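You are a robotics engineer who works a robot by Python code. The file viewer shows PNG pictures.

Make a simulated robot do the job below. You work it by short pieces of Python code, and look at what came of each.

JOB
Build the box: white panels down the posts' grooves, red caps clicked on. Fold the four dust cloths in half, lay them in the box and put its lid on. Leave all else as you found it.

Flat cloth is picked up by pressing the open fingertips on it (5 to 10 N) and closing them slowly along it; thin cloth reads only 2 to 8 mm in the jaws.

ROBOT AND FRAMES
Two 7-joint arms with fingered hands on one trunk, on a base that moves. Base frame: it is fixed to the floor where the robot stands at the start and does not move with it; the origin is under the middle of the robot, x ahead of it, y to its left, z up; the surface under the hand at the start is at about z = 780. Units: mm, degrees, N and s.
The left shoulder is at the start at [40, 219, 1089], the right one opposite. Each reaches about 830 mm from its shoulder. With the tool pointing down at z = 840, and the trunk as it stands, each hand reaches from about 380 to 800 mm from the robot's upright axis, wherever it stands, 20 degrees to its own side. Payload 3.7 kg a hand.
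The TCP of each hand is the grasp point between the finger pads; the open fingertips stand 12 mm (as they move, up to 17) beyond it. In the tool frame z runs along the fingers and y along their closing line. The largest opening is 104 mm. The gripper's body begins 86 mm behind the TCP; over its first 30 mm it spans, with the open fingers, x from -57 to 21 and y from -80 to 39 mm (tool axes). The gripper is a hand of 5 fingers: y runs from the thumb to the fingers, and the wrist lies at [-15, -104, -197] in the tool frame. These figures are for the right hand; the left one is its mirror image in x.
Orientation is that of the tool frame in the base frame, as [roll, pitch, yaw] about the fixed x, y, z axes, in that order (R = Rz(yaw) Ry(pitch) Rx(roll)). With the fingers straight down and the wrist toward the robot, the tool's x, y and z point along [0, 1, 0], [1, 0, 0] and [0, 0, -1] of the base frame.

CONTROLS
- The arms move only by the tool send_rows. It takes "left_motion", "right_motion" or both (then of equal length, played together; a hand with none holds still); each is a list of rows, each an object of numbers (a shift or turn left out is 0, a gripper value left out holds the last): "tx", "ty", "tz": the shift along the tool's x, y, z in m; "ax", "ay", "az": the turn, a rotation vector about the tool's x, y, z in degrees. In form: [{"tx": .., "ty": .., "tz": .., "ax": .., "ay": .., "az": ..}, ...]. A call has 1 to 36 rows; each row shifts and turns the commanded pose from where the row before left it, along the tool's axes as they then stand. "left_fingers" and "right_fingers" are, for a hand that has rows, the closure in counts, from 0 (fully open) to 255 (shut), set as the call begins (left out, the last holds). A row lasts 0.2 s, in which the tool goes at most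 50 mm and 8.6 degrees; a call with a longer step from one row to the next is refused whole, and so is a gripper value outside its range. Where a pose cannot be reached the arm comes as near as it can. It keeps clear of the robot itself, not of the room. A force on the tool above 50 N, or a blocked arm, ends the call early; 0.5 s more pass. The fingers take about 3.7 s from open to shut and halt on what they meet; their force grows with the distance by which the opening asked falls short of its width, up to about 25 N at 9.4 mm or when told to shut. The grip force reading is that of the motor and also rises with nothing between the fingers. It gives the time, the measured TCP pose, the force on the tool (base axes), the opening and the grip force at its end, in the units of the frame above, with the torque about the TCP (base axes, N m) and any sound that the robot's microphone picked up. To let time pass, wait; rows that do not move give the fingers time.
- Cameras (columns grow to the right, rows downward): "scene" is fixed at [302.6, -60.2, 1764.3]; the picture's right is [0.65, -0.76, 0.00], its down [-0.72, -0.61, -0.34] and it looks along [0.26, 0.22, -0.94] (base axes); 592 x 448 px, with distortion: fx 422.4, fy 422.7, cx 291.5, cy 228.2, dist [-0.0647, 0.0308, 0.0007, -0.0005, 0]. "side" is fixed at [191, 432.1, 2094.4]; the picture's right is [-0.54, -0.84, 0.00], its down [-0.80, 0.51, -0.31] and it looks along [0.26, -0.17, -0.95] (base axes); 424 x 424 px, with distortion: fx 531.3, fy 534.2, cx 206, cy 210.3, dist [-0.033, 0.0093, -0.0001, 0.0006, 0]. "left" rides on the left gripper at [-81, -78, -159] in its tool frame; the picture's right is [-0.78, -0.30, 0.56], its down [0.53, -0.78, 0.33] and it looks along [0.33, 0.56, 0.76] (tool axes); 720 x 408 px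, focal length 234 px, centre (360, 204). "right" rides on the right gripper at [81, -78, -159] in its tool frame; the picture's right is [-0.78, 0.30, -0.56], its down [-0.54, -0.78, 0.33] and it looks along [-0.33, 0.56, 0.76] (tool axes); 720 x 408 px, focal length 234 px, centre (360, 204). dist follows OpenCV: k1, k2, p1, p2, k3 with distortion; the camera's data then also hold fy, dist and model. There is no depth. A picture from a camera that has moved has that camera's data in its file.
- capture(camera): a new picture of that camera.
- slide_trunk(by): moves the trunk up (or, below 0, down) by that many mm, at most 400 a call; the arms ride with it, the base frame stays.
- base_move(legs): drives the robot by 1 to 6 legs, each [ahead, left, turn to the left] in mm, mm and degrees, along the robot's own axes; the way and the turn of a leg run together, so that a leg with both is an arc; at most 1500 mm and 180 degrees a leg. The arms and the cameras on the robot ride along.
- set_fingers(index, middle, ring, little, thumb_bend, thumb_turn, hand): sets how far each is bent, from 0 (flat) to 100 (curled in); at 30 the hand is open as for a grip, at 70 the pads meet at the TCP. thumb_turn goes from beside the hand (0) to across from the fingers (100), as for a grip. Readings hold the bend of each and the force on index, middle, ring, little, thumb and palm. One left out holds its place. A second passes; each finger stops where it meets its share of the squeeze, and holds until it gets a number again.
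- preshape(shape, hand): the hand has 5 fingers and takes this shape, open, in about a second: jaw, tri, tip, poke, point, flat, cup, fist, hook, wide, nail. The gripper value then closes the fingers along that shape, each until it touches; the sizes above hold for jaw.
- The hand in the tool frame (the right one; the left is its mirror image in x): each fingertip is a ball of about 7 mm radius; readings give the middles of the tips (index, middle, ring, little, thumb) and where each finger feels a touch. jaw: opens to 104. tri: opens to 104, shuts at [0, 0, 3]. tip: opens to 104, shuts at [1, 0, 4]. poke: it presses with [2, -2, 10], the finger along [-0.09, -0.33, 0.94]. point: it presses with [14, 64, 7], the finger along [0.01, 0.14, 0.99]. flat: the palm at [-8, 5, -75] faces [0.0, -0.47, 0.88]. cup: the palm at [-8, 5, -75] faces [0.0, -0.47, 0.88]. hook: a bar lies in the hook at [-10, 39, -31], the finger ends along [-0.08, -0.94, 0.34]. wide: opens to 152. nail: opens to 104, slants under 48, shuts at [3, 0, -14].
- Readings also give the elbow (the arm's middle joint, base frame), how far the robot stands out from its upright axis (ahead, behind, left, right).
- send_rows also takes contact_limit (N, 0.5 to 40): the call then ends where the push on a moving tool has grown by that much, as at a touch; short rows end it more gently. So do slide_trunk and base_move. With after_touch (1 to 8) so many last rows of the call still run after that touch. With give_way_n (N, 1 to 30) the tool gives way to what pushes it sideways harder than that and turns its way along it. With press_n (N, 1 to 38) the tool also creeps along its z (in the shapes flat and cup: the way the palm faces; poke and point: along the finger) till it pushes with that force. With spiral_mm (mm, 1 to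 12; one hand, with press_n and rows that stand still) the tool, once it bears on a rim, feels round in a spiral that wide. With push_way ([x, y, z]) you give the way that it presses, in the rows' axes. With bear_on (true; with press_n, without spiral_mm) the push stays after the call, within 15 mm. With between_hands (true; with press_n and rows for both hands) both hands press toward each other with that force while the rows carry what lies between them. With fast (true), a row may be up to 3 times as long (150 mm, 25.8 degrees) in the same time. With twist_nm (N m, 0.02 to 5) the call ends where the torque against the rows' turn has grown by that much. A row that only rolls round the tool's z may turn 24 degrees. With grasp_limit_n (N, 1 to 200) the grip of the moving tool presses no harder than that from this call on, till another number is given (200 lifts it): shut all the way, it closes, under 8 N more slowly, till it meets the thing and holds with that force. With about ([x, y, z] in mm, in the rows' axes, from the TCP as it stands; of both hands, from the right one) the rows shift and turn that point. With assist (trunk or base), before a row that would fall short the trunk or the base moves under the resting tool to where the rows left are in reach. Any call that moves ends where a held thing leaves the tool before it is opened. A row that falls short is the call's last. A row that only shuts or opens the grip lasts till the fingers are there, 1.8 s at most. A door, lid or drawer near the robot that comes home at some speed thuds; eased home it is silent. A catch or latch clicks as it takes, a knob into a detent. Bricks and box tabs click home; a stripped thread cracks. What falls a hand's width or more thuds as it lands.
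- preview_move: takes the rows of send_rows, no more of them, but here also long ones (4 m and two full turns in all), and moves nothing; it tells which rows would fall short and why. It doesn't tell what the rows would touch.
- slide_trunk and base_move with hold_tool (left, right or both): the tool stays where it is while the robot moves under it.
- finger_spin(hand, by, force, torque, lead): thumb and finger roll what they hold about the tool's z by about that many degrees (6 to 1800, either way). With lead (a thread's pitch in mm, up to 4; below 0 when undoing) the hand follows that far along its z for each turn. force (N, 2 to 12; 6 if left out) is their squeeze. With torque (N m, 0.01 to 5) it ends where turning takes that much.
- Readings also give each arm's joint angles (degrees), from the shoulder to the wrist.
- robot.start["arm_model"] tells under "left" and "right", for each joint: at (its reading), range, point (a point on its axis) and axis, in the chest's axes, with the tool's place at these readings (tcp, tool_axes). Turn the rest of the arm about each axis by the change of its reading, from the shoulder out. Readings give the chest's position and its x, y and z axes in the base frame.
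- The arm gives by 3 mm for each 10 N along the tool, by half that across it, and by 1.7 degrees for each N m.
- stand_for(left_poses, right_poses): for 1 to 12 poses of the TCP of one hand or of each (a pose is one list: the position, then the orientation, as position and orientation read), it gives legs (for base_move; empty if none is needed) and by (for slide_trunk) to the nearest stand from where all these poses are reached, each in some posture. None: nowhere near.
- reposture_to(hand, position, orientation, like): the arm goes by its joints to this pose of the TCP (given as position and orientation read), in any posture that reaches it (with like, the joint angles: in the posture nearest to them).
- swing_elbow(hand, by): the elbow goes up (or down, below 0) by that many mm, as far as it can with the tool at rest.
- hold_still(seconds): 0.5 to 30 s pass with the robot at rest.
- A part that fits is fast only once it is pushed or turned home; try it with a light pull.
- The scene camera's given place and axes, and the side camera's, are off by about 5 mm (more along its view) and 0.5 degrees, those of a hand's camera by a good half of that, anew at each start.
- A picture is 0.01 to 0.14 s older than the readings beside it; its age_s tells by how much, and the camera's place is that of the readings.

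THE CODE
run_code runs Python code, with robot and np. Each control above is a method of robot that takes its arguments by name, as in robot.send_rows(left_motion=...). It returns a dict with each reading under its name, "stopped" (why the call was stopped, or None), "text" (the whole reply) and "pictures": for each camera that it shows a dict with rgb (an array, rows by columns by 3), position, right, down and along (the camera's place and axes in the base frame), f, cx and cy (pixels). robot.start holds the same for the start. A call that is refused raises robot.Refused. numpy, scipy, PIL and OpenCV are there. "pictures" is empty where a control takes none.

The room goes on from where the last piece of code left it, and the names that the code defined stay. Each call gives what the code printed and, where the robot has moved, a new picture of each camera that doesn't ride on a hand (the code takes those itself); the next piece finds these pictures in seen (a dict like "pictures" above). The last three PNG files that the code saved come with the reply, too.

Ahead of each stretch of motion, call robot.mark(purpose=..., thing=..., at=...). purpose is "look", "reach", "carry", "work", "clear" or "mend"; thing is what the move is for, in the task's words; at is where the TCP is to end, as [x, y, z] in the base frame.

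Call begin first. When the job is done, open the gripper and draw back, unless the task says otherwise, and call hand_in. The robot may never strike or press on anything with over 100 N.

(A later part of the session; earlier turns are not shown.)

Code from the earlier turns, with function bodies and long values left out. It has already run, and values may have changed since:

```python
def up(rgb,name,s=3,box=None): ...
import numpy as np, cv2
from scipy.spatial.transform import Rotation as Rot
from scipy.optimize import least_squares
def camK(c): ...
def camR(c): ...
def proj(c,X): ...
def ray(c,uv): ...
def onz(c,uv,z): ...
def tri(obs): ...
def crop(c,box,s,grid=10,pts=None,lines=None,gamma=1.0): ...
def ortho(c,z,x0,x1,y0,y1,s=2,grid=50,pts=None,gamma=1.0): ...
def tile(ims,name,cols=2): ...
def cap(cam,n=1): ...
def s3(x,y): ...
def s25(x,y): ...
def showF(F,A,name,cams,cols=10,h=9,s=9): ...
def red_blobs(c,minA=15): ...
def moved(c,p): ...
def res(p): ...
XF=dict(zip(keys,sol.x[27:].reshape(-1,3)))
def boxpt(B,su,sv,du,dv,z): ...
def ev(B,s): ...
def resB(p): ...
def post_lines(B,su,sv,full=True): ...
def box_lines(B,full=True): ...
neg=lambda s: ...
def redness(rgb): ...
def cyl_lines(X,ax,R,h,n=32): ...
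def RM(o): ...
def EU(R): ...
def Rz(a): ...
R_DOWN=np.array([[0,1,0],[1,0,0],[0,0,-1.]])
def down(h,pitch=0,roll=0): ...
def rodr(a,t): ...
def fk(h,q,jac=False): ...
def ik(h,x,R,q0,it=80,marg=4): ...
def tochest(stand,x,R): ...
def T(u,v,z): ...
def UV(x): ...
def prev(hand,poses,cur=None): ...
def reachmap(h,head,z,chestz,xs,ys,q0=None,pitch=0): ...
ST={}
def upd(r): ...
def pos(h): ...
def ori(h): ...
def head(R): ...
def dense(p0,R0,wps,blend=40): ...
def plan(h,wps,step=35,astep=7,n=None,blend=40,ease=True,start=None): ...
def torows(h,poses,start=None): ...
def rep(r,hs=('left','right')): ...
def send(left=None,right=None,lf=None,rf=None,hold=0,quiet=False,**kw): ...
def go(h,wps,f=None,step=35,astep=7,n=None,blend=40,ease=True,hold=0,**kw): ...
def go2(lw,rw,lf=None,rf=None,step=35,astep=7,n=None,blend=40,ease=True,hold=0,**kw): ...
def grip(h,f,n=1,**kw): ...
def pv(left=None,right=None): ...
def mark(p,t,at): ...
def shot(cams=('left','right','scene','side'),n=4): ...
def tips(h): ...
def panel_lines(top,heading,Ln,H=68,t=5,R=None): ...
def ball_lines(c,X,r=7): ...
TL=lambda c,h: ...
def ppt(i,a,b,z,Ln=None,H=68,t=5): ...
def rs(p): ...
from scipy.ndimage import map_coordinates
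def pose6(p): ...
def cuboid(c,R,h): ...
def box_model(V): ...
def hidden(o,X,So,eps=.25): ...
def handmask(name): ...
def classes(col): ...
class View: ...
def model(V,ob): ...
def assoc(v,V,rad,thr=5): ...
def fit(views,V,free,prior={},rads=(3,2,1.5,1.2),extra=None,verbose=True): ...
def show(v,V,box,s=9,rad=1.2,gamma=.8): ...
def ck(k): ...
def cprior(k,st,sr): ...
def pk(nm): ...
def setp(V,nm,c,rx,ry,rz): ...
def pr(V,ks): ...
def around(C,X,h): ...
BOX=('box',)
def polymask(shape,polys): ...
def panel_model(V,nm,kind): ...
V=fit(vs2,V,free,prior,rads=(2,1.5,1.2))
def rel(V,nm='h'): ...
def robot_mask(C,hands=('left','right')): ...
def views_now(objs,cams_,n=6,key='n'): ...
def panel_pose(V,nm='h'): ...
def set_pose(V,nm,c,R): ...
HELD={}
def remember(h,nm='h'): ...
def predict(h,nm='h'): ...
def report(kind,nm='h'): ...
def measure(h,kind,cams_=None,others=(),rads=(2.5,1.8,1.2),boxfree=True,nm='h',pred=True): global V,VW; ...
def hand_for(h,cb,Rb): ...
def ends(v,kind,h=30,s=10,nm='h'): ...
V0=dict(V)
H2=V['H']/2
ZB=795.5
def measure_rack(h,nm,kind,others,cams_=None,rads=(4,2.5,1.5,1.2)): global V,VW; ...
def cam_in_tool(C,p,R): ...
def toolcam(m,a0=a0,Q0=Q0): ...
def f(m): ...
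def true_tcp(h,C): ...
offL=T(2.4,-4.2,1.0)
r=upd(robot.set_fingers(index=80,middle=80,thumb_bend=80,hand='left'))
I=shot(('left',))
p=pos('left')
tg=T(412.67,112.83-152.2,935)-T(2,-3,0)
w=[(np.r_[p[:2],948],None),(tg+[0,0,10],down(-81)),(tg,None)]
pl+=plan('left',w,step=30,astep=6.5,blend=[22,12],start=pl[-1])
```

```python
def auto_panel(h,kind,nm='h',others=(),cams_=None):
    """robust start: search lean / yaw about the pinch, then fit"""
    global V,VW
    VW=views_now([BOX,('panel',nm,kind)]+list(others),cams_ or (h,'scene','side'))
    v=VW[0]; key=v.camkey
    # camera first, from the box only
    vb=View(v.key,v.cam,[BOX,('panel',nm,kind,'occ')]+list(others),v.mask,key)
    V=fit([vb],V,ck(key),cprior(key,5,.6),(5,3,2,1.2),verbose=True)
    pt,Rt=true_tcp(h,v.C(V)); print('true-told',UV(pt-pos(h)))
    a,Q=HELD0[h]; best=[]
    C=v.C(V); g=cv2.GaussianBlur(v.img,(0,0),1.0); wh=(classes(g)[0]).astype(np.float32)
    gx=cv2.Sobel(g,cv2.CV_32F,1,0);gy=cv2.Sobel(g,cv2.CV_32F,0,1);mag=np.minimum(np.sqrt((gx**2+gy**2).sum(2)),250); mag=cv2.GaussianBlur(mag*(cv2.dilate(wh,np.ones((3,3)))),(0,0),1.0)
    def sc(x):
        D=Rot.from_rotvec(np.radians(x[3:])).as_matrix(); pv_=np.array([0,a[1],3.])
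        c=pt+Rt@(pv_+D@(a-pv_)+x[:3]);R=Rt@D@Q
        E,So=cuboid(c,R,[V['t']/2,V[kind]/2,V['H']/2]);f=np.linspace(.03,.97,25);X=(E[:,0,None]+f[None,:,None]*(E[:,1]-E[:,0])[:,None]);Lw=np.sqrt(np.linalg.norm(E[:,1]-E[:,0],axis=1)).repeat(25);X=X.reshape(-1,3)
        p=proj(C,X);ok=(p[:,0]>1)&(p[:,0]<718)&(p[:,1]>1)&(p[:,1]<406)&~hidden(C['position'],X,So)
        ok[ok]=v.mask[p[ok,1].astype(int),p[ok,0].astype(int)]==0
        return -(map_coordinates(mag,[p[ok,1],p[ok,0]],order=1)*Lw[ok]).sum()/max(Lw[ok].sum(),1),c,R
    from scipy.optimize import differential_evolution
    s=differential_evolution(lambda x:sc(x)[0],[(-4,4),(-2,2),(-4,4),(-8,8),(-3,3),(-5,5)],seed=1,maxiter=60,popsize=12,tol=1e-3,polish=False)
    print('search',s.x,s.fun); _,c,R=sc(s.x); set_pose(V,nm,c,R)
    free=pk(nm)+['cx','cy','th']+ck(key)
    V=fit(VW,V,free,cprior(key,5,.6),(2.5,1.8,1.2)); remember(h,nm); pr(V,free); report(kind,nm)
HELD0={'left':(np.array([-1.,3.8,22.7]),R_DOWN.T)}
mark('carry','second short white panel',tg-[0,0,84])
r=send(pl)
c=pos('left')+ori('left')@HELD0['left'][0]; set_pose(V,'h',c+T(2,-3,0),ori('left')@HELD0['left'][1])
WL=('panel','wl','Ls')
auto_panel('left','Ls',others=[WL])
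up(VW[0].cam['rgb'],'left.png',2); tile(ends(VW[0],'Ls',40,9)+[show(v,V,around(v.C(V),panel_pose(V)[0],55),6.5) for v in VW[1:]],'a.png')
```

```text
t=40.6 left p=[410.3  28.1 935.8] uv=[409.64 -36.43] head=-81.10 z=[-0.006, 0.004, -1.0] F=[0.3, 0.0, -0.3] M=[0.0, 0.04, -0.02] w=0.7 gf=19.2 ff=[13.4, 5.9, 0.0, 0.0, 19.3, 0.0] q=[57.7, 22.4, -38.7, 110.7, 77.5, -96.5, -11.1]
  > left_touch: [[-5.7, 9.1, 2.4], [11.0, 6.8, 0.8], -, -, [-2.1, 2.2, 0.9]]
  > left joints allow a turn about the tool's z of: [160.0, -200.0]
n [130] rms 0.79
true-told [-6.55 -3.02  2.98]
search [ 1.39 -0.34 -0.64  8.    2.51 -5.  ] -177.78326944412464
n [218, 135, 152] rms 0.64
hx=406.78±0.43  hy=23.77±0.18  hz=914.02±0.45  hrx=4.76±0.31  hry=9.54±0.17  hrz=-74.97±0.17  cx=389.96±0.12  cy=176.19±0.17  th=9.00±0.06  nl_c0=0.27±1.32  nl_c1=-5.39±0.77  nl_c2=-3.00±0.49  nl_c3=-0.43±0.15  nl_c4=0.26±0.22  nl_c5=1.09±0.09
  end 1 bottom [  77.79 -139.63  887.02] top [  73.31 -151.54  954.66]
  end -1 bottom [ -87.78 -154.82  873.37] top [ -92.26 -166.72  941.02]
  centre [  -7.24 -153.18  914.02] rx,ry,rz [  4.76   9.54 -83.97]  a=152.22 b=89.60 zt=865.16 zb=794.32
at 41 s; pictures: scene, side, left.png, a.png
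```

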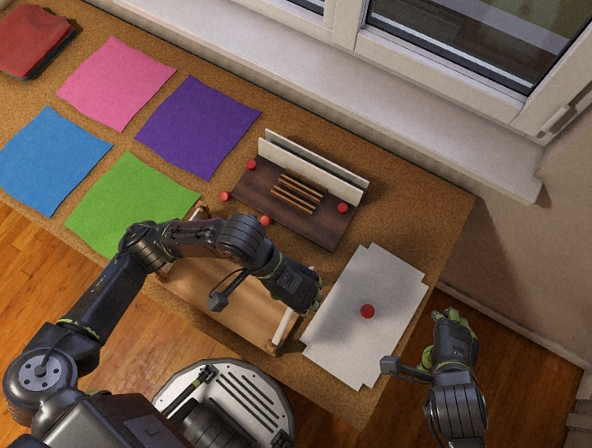

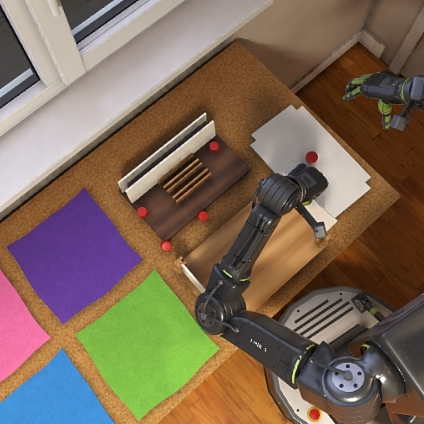

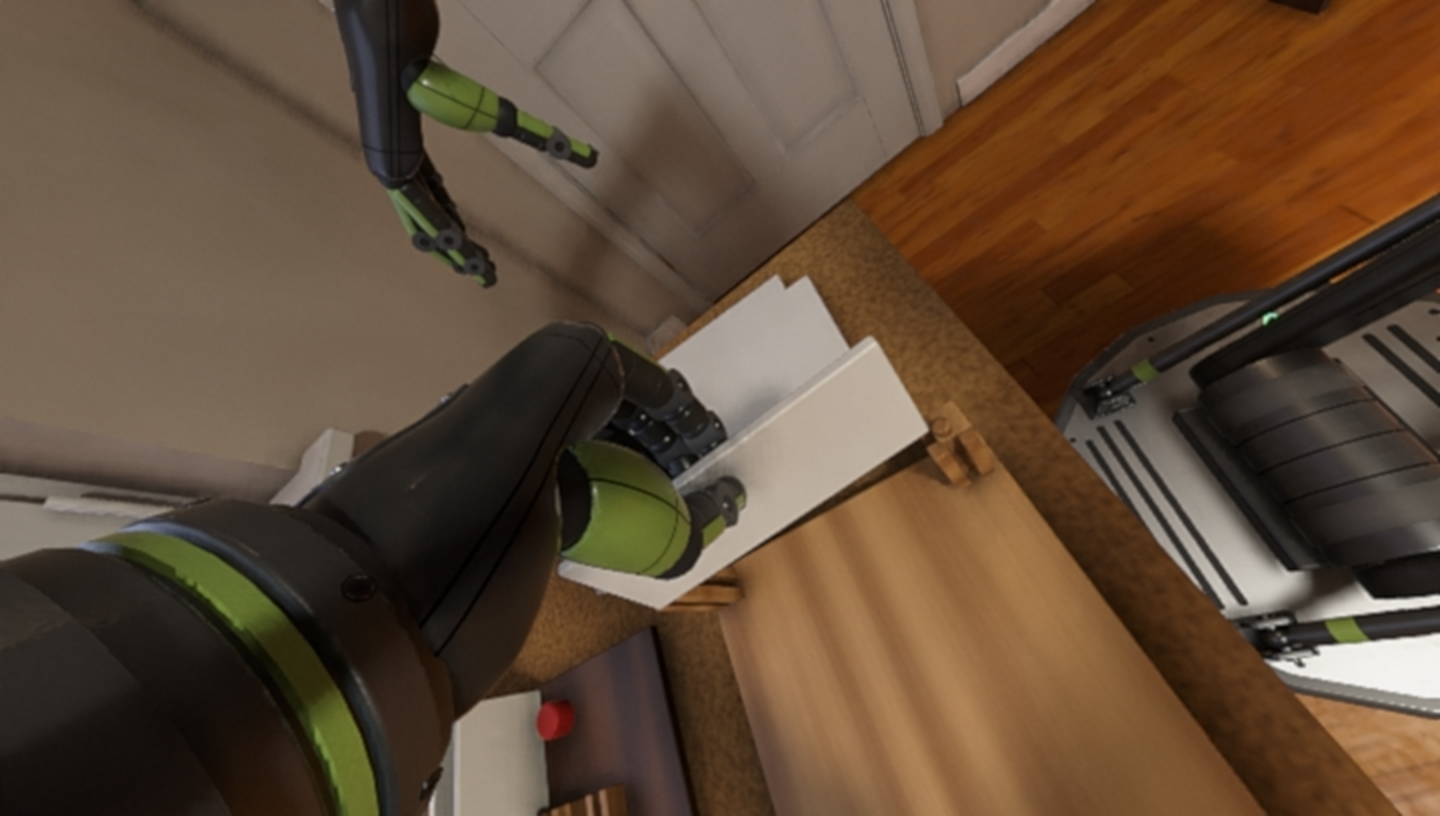

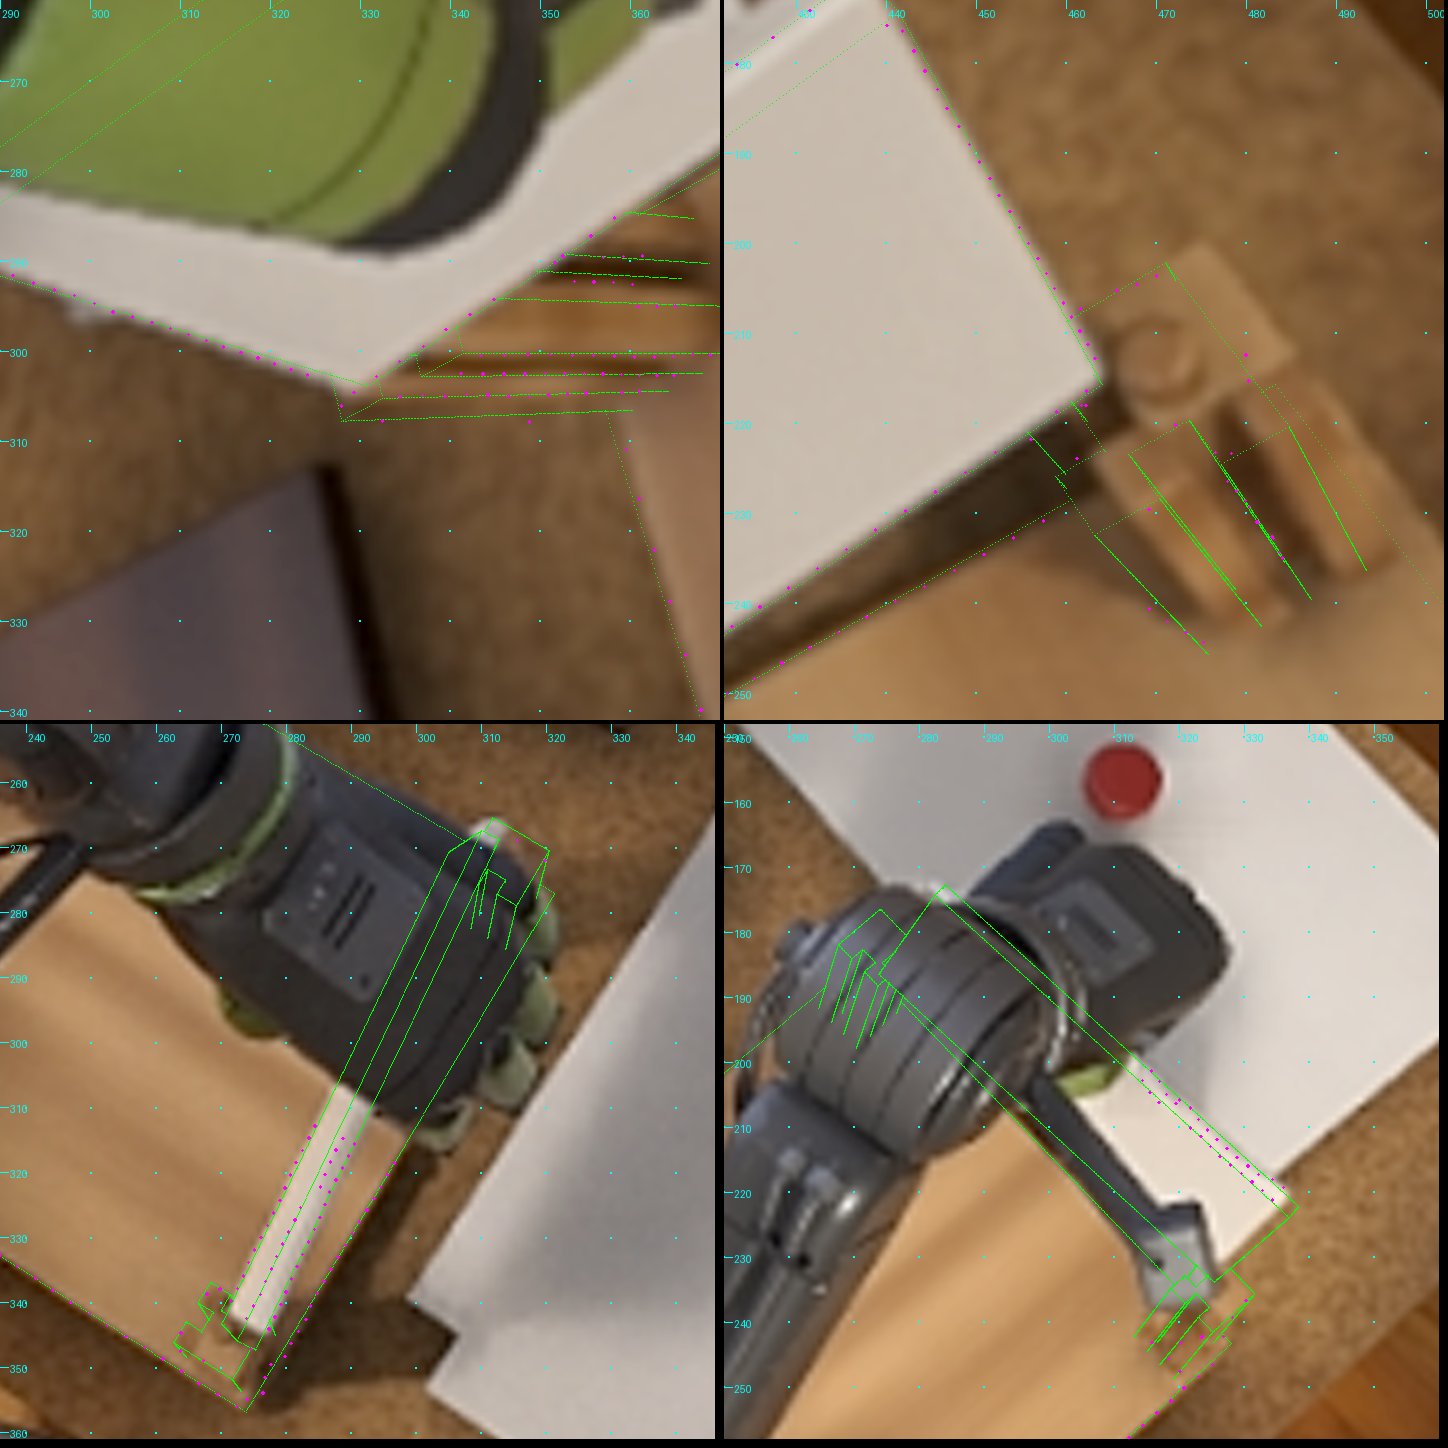

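```python
for k in('cx','cy','th'): V[k]=V0[k]
def pickfit(v,kind,pick,pickB,nm='h',pickX=()):
    key=v.camkey
    def f(x):
        C=moved(v.cam,x[:6]);c,R=pose6(x[6:])
        return np.concatenate([proj(C,c+R@(np.array(a)*[V['t']/2,V[kind]/2,V['H']/2]))-uv for a,uv in pick]+[proj(C,boxpt(V,a[0],a[1],a[2],a[3],V[a[4]]))-uv for a,uv in pickB]+[proj(C,X)-uv for X,uv in pickX]+[x[:3]/4,x[3:6]/.4])
    s=least_squares(f,np.r_[np.zeros(6),[V[k] for k in pk(nm)]],loss='soft_l1'); print(s.x,s.fun.round(1))
    V.update(zip(ck(key)+pk(nm),map(float,s.x)))
v=VW[0]
tile([crop(v.cam,(420,155,510,250),9,gamma=.8),crop(v.cam,(270,260,380,325),8,gamma=.8)],'a.png')
pickfit(v,'Ls',[((1,-1,1),(435,168)),((-1,-1,1),(438,171)),((-1,-1,-1),(464,215.5)),((-1,1,-1),(330,304.5)),((-1,1,1),(280,287))],
 [((-1,-1,11,11,'zt'),(475,199.5)),((-1,-1,11,-11,'zt'),(485.7,212.3)),((-1,-1,-11,-11,'zt'),(467.5,228.5)),((-1,-1,-11,-11,'zb'),(477.5,243)),((1,-1,-11,-11,'zb'),(371.5,300))],pickX=[(XF['rack_NR'],(325.3,312.8))])
free=pk('h')+ck('nl')
V=fit(VW,V,free,cprior('nl',5,.6),(2,1.5,1.2)); remember('left'); pr(V,free); report('Ls')
print(UV(true_tcp('left',v.C(V))[0]-pos('left')))
tile(ends(VW[0],'Ls',40,9)+[show(v,V,around(v.C(V),panel_pose(V)[0],55),6.5) for v in VW[1:]],'b.png')
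```

```text
[ -0.71   1.93  -0.6    0.1    0.07   0.28 411.31  25.86 912.6    3.98  11.4  -74.58] [-0.5 -0.6  0.5  0.5  0.   0.1 -0.1  0.   0.1 -0.  -0.8 -1.3  2.3  4.1 -1.6  0.   0.6  0.6  0.9 -1.8 -0.9  0.  -0.2  0.5 -0.1  0.2  0.2  0.7]
n [308, 137, 150] rms 0.52
hx=411.00±0.16  hy=25.11±0.12  hz=913.90±0.31  hrx=3.82±0.18  hry=10.74±0.14  hrz=-74.49±0.12  nl_c0=0.25±0.61  nl_c1=-0.05±0.44  nl_c2=0.43±0.32  nl_c3=-0.16±0.09  nl_c4=-0.29±0.11  nl_c5=0.20±0.05
  end 1 bottom [  81.56 -137.17  885.63] top [  78.46 -150.4   953.11]
  end -1 bottom [ -84.04 -154.12  874.69] top [ -87.14 -167.36  942.17]
  centre [  -2.79 -152.26  913.9 ] rx,ry,rz [  3.82  10.74 -83.44]  a=152.22 b=89.60 zt=865.16 zb=794.32
[-0.45 -1.38  0.84]
at 41 s; pictures: a.png, b.png
```

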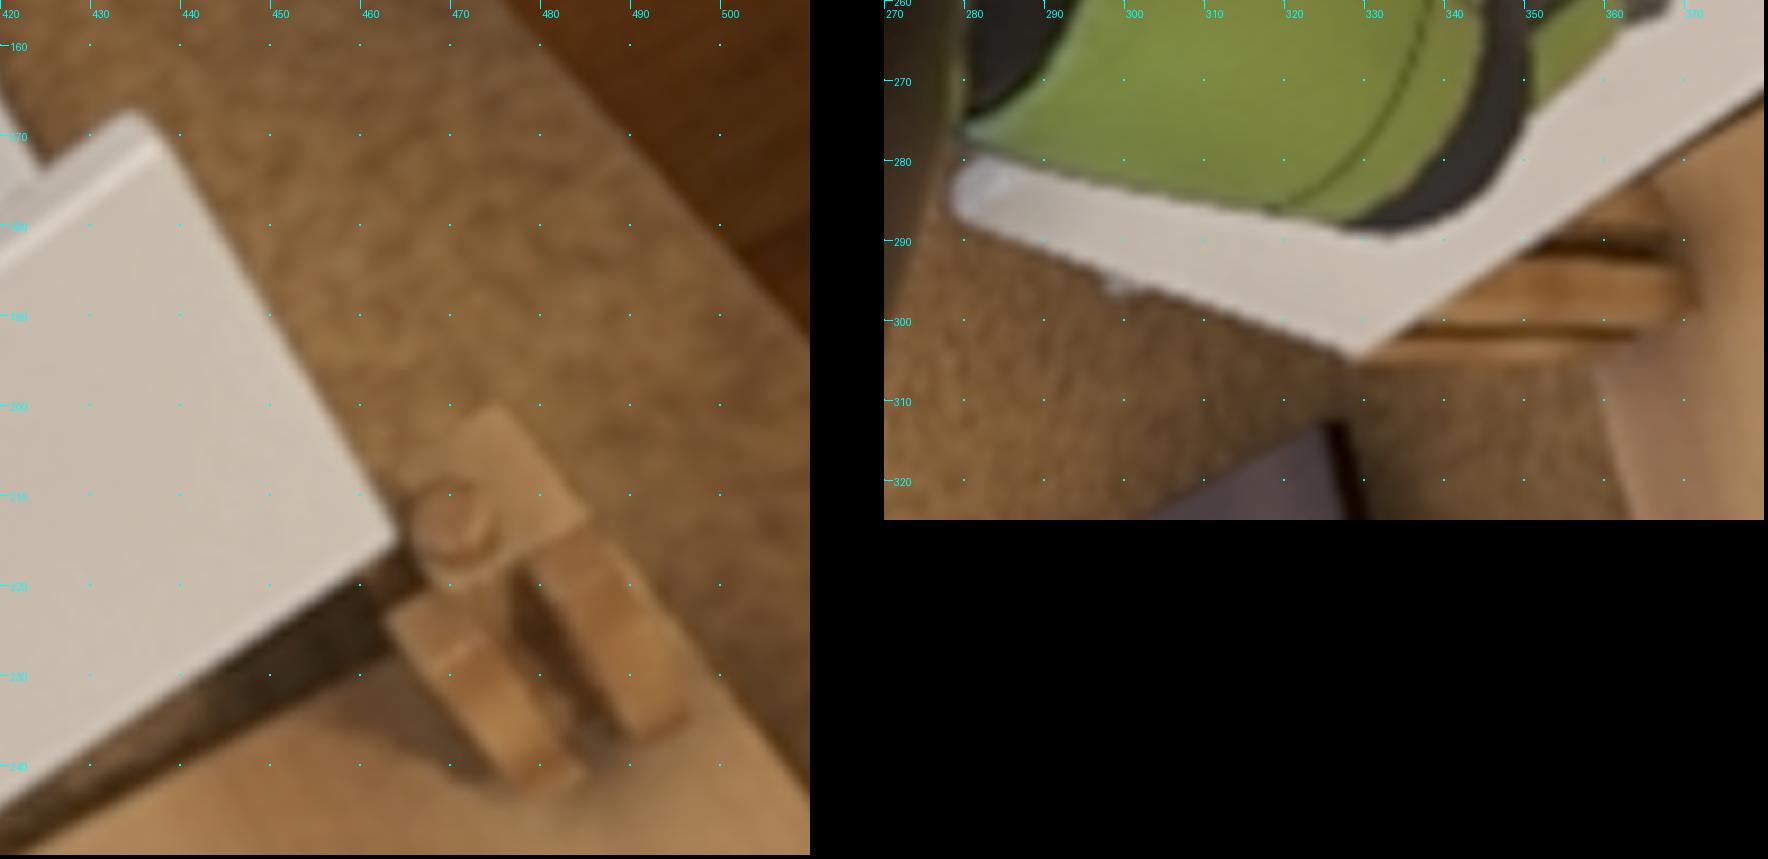

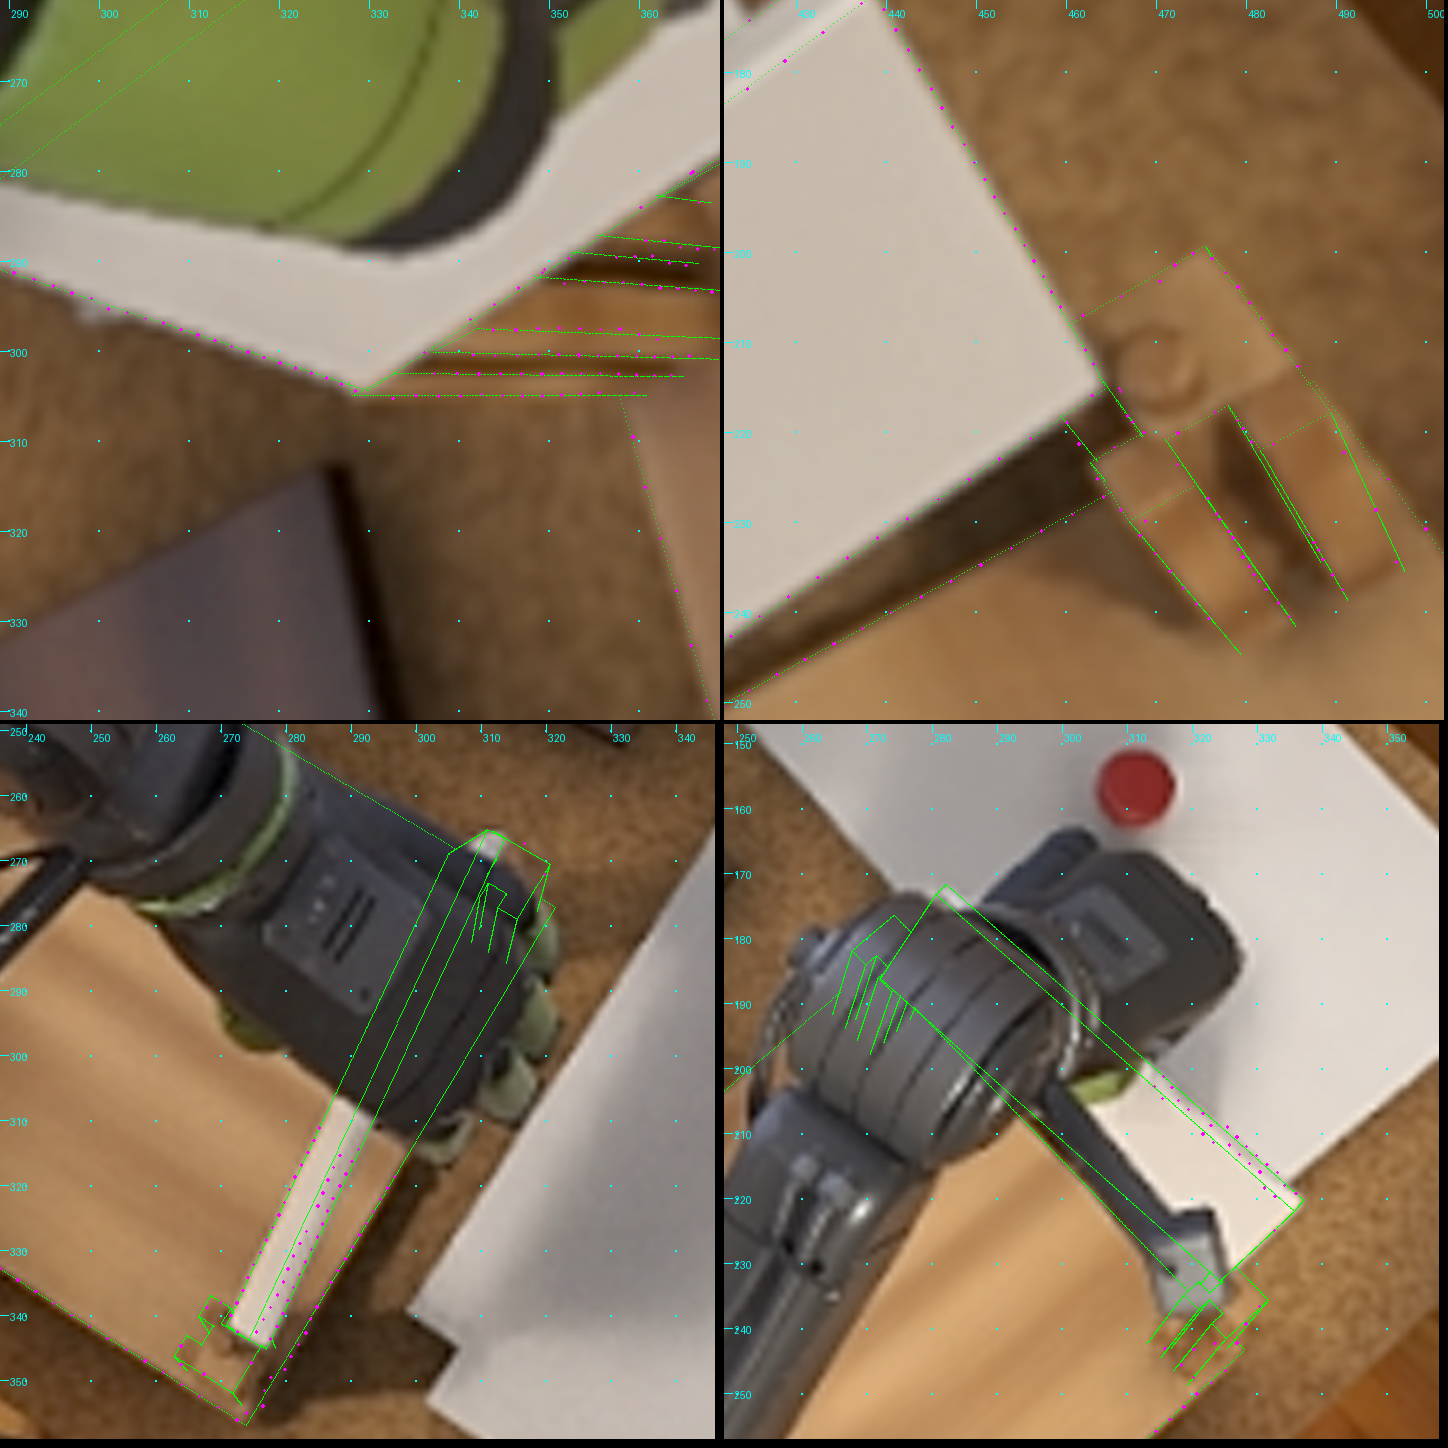

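```python
tg=hand_for('left',[0,-V['a'],V['zt']+9+H2],Rz(-90)); print(tg[0]-pos('left'))
fin=hand_for('left',[0,-V['a'],ZB+H2],Rz(-90)); pv([tg,fin])
a=HELD['left']
r=go('left',[tg],step=5,astep=3)
measure('left','Ls',others=[WL],rads=(3,2,1.2),boxfree=False)
print(HELD['left'][0]-a[0],np.degrees(Rot.from_matrix(HELD['left'][1]@a[1].T).as_rotvec()))
tile(ends(VW[0],'Ls',40,9)+[show(v,V,around(v.C(V),panel_pose(V)[0],55),6.5) for v in VW[1:]],'b.png')
```

```text
[ 3.84  4.74 -6.33]
every row is in reach
t=42.2 left p=[416.1  34.3 929.2] uv=[416.34 -31.21] head=-87.12 z=[-0.035, -0.189, -0.981] F=[0.1, -0.2, -0.5] M=[0.02, 0.01, 0.0] w=0.7 gf=19.4 ff=[13.3, 5.8, 0.1, 0.1, 19.3, 0.0] q=[50.7, 24.7, -32.1, 107.7, 85.4, -90.4, -24.1]
  > left_touch: [[-5.9, 9.3, 2.1], [10.8, 7.3, 0.9], -, -, [-1.9, 1.8, 0.1]]
  > left joints allow a turn about the tool's z of: [160.0, -220.0]
  > the left forearm leant on something, up to 12 N
n [320, 127, 189] rms 0.42
cx=390.06  cy=175.96  th=8.95  nl_c0=0.54±0.73  nl_c1=0.76±0.48  nl_c2=0.04±0.25  nl_c3=-0.01±0.10  nl_c4=-0.46±0.14  nl_c5=0.18±0.05
  end 1 bottom [  85.94 -151.05  875.09] top [  85.47 -150.72  943.92]
  end -1 bottom [ -80.89 -151.08  873.96] top [ -81.35 -150.75  942.8 ]
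  centre [   2.29 -150.9   908.94] rx,ry,rz [  0.39  -0.27 -89.99]  a=152.22 b=89.60 zt=865.16 zb=794.32
[-0.05 -0.06 -0.66] [-0.23  0.05  0.02]
at 42 s; pictures: scene, side, b.png
```

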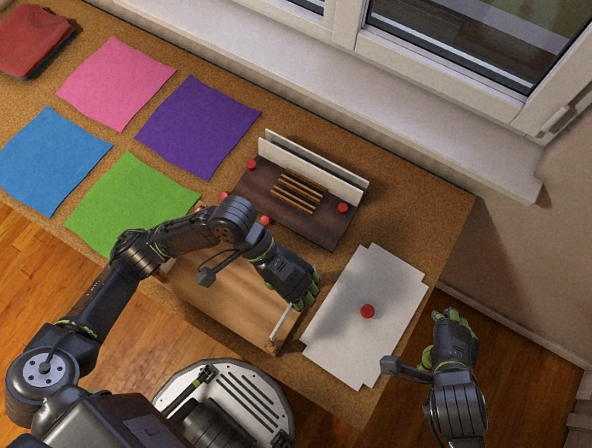

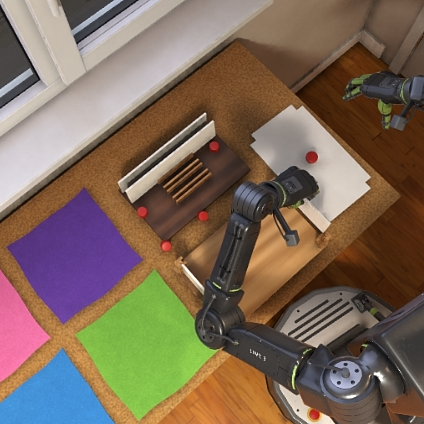

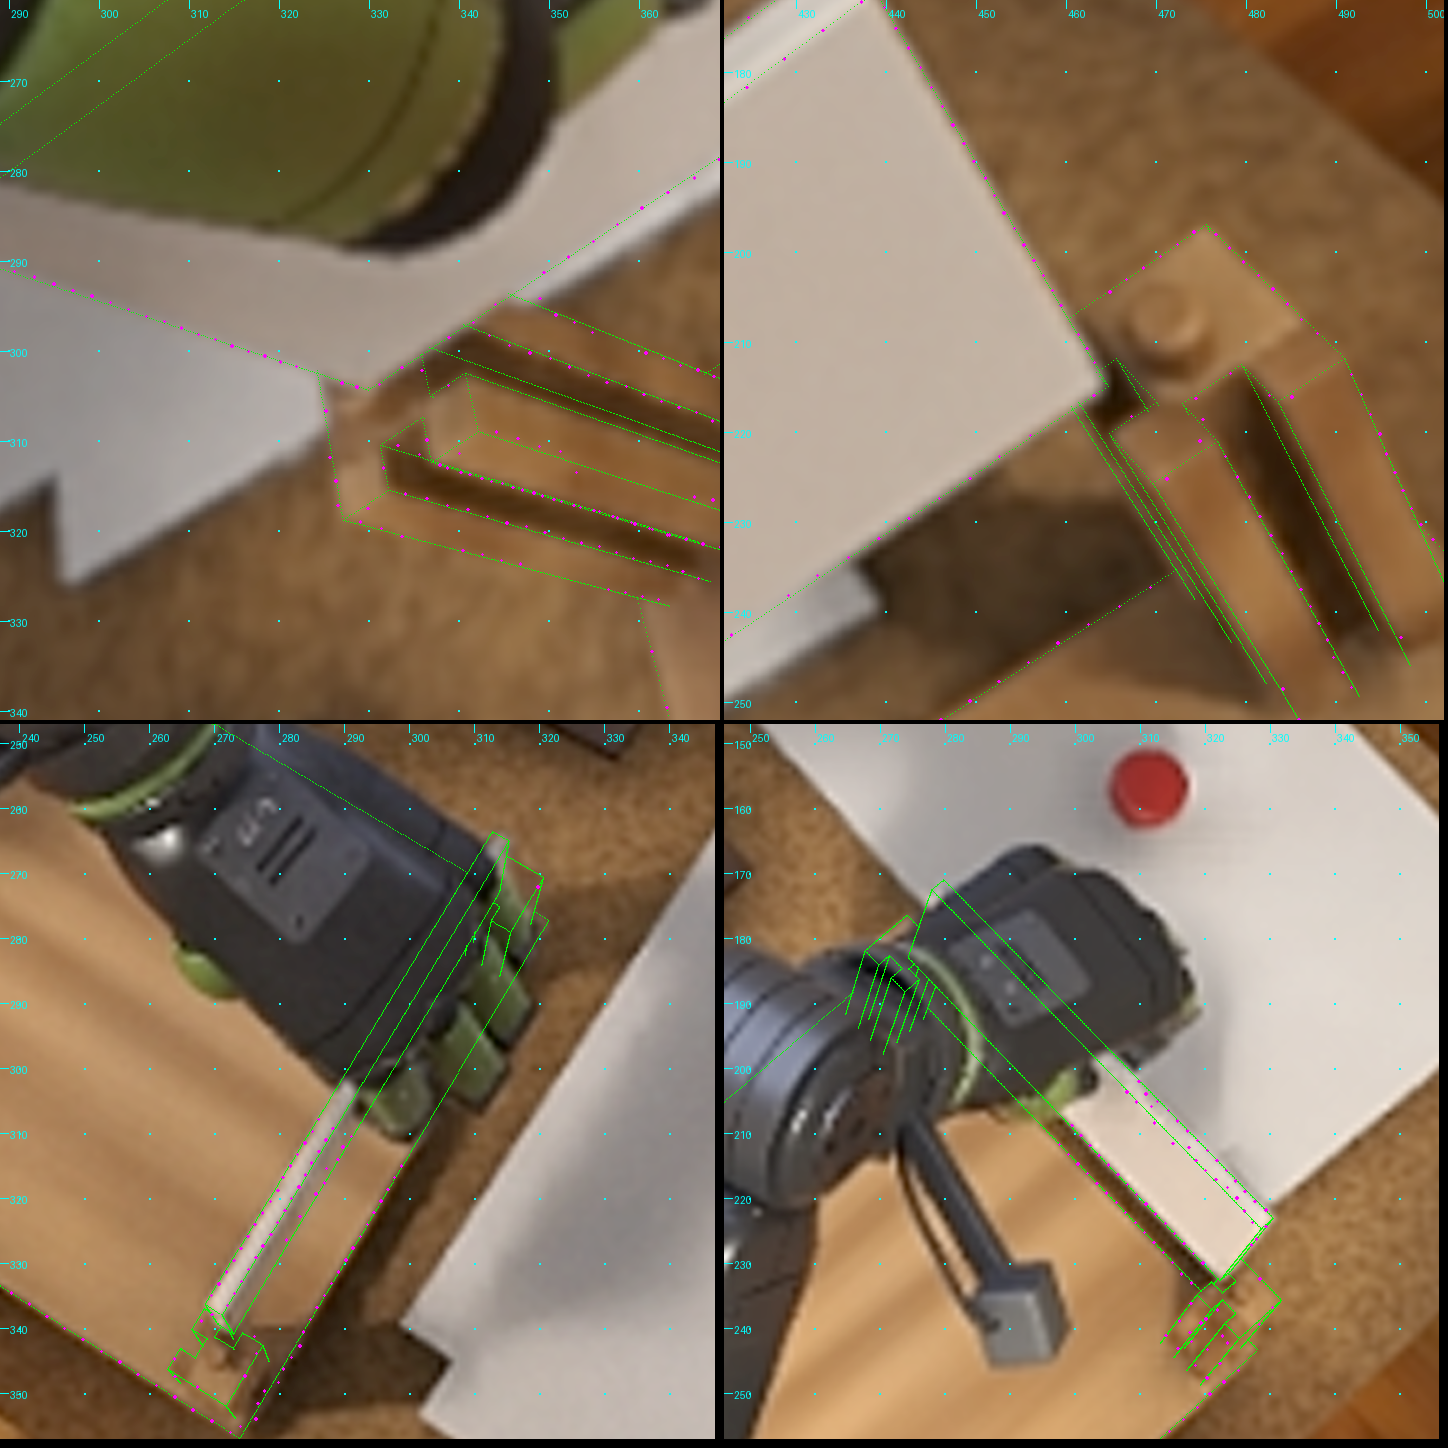

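```python
print(ST['left_elbow'],UV(ST['left_elbow']))
mark('mend','left elbow clear of the box',pos('left'))
r=upd(robot.swing_elbow(hand='left',by=140)); rep(r,('left',)); print(ST['left_elbow'],UV(ST['left_elbow']))
measure('left','Ls',others=[WL],rads=(3,2,1.2),boxfree=True)
tile(ends(VW[0],'Ls',40,9)+[show(v,V,around(v.C(V),panel_pose(V,'wl')[0],55),6.5) for v in VW[1:]],'b.png')
```

```text
[277.0, 341.9, 917.3] [327.07 294.36 917.3 ]
t=43.8 left p=[415.6  33.5 929.4] uv=[415.72 -31.93] head=-87.08 z=[-0.038, -0.193, -0.981] F=[0.0, -0.1, -0.2] M=[0.02, -0.01, 0.0] w=0.7 gf=18.5 ff=[13.4, 5.8, 0.1, 0.0, 19.3, 0.0] q=[81.3, 43.5, -76.2, 107.5, 110.0, -56.9, -28.8]
  > left_touch: [[-5.5, 8.9, 2.2], [10.8, 7.4, 0.3], -, -, [-1.6, 2.5, 0.7]]
  > the left forearm leant on something, up to 9 N
[281.1, 422.9, 1058.1] [ 343.8   373.72 1058.1 ]
n [334, 167, 134] rms 0.43
cx=389.97±0.11  cy=176.05±0.14  th=8.95±0.05  nl_c0=0.53±0.72  nl_c1=1.02±0.49  nl_c2=0.43±0.27  nl_c3=-0.03±0.11  nl_c4=-0.23±0.14  nl_c5=0.04±0.06
  end 1 bottom [  84.54 -151.57  873.83] top [  84.54 -151.41  942.66]
  end -1 bottom [ -82.29 -151.81  873.84] top [ -82.28 -151.65  942.68]
  centre [   1.13 -151.61  908.25] rx,ry,rz [ -0.    -0.13 -89.92]  a=152.22 b=89.60 zt=865.16 zb=794.32
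at 44 s; pictures: scene, side, b.png
```

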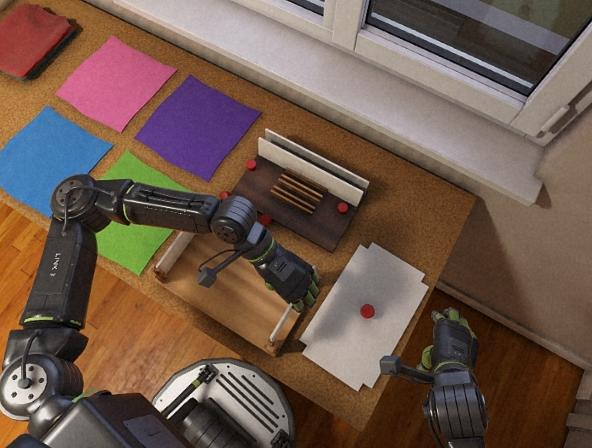

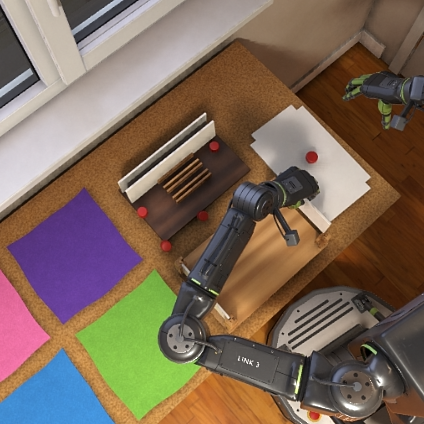

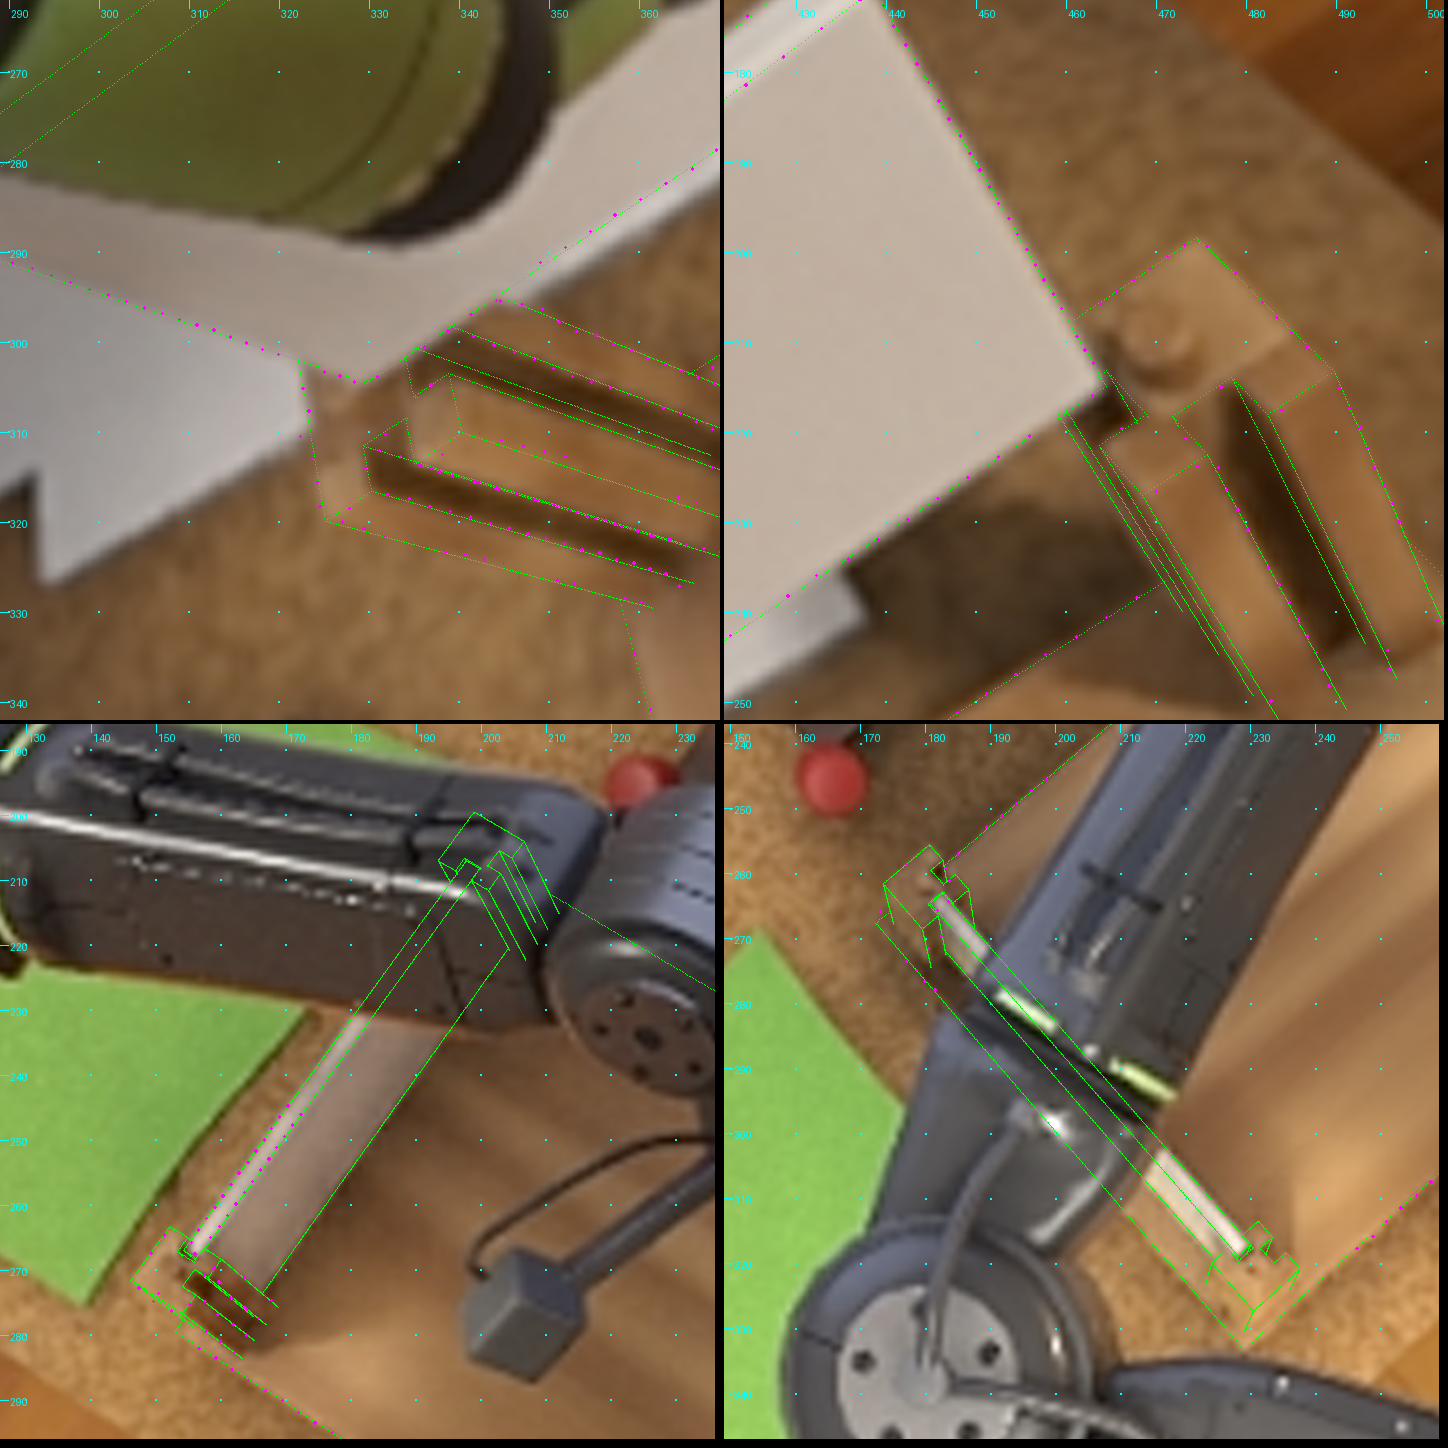

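```python
_rep=rep
def rep(r,hs=('left','right')):
    _rep(r,hs)
    for h in hs: print('  elbow',h,UV(ST[h+'_elbow']))
mark('work','second short white panel down the right grooves',fin[0])
a=hand_for('left',[0,-V['a'],V['zt']+2.5+H2],Rz(-90))
r=go('left',[a],step=3,ease=False)
measure('left','Ls',others=[WL],rads=(2,1.2),boxfree=False)
```

```text
t=44.7 left p=[414.2  32.4 922.2] uv=[414.17 -32.79] head=-87.08 z=[-0.038, -0.191, -0.981] F=[0.2, -0.1, -0.6] M=[-0.01, 0.03, -0.01] w=0.7 gf=19.3 ff=[13.3, 5.7, 0.1, 0.1, 19.3, 0.1] q=[80.4, 43.5, -76.4, 107.8, 109.3, -56.3, -28.9]
  > left_touch: [[-6.4, 9.4, 2.3], [10.9, 7.4, 1.0], -, -, [-2.0, 2.1, 1.1]]
  > left joints allow a turn about the tool's z of: [160.0, -220.0]
  elbow left [ 343.63  373.95 1053.9 ]
n [325, 168, 138] rms 0.42
cx=389.97  cy=176.05  th=8.95  nl_c0=0.26±0.67  nl_c1=1.26±0.47  nl_c2=0.12±0.24  nl_c3=0.05±0.10  nl_c4=-0.19±0.13  nl_c5=-0.01±0.05
  end 1 bottom [  83.11 -151.98  866.52] top [  83.29 -152.02  935.36]
  end -1 bottom [ -83.72 -152.22  866.96] top [ -83.54 -152.26  935.8 ]
  centre [  -0.22 -152.12  901.16] rx,ry,rz [ -0.15   0.04 -89.92]  a=152.22 b=89.60 zt=865.16 zb=794.32
at 45 s; pictures: scene, side
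```

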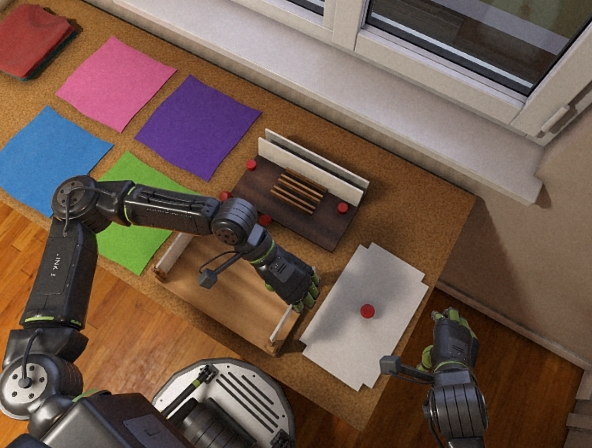

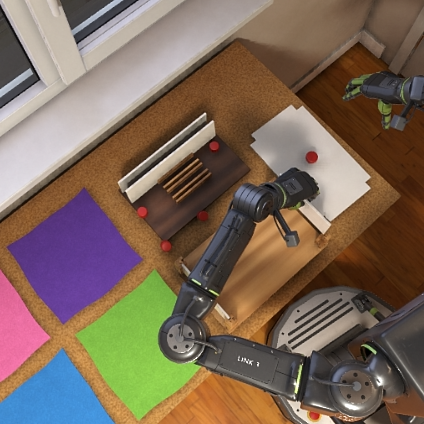

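```python
def insert(h,u,v,rz,kind,others,lim=3.5,cams_=None):
    a=hand_for(h,[u,v,V['zt']-6+H2],Rz(rz)); b=hand_for(h,[u,v,ZB-3+H2],Rz(rz))
    pl=plan(h,[a],step=2.2,ease=False); pl+=plan(h,[b],step=5,ease=False,start=a)
    r=send(**{h:pl},contact_limit=lim)
    measure(h,kind,others=others,rads=(3,2,1.2),boxfree=False,cams_=cams_)
    tile(ends(VW[0],kind,40,9)+[show(v,V,around(v.C(V),panel_pose(V)[0],85),4.2) for v in VW[1:]],'b.png')
    return r
r=insert('left',0,-V['a'],-90,'Ls',[WL])
```

```text
STOPPED: stopped in row 18 (left hand): the force on the tool changed by as much as was asked; the commanded pose now lies on the row's line, as far along as the tool got
t=49.1 left p=[414.1  32.8 850. ] uv=[414.13 -32.38] head=-87.18 z=[-0.039, -0.193, -0.981] F=[-0.3, 0.0, 1.0] M=[-0.01, -0.01, -0.01] w=0.7 gf=20.0 ff=[13.4, 6.4, 0.0, 0.1, 19.7, 0.0] q=[72.6, 43.4, -79.8, 106.4, 104.6, -50.6, -34.4]
  > left_touch: [[-5.7, 9.3, 2.1], [11.5, 6.7, 1.2], -, -, [-1.9, 1.6, 0.8]]
  > left joints allow a turn about the tool's z of: [160.0, -170.0]
  > stopped in row 18 (left hand): the force on the tool changed by as much as was asked; the commanded pose now lies on the row's line, as far along as the tool got
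  elbow left [ 336.81  375.03 1020.  ]
n [309, 155, 136] rms 0.43
cx=389.97  cy=176.05  th=8.95  nl_c0=-0.70±0.58  nl_c1=0.11±0.44  nl_c2=0.55±0.27  nl_c3=-0.20±0.12  nl_c4=-0.05±0.14  nl_c5=0.07±0.08
  end 1 bottom [  85.42 -151.88  795.7 ] top [  85.12 -152.07  864.54]
  end -1 bottom [ -81.4  -152.52  794.96] top [ -81.7  -152.71  863.8 ]
  centre [   1.86 -152.3   829.75] rx,ry,rz [  0.25   0.16 -89.78]  a=152.22 b=89.60 zt=865.16 zb=794.32
at 49 s; pictures: scene, side, b.png
```

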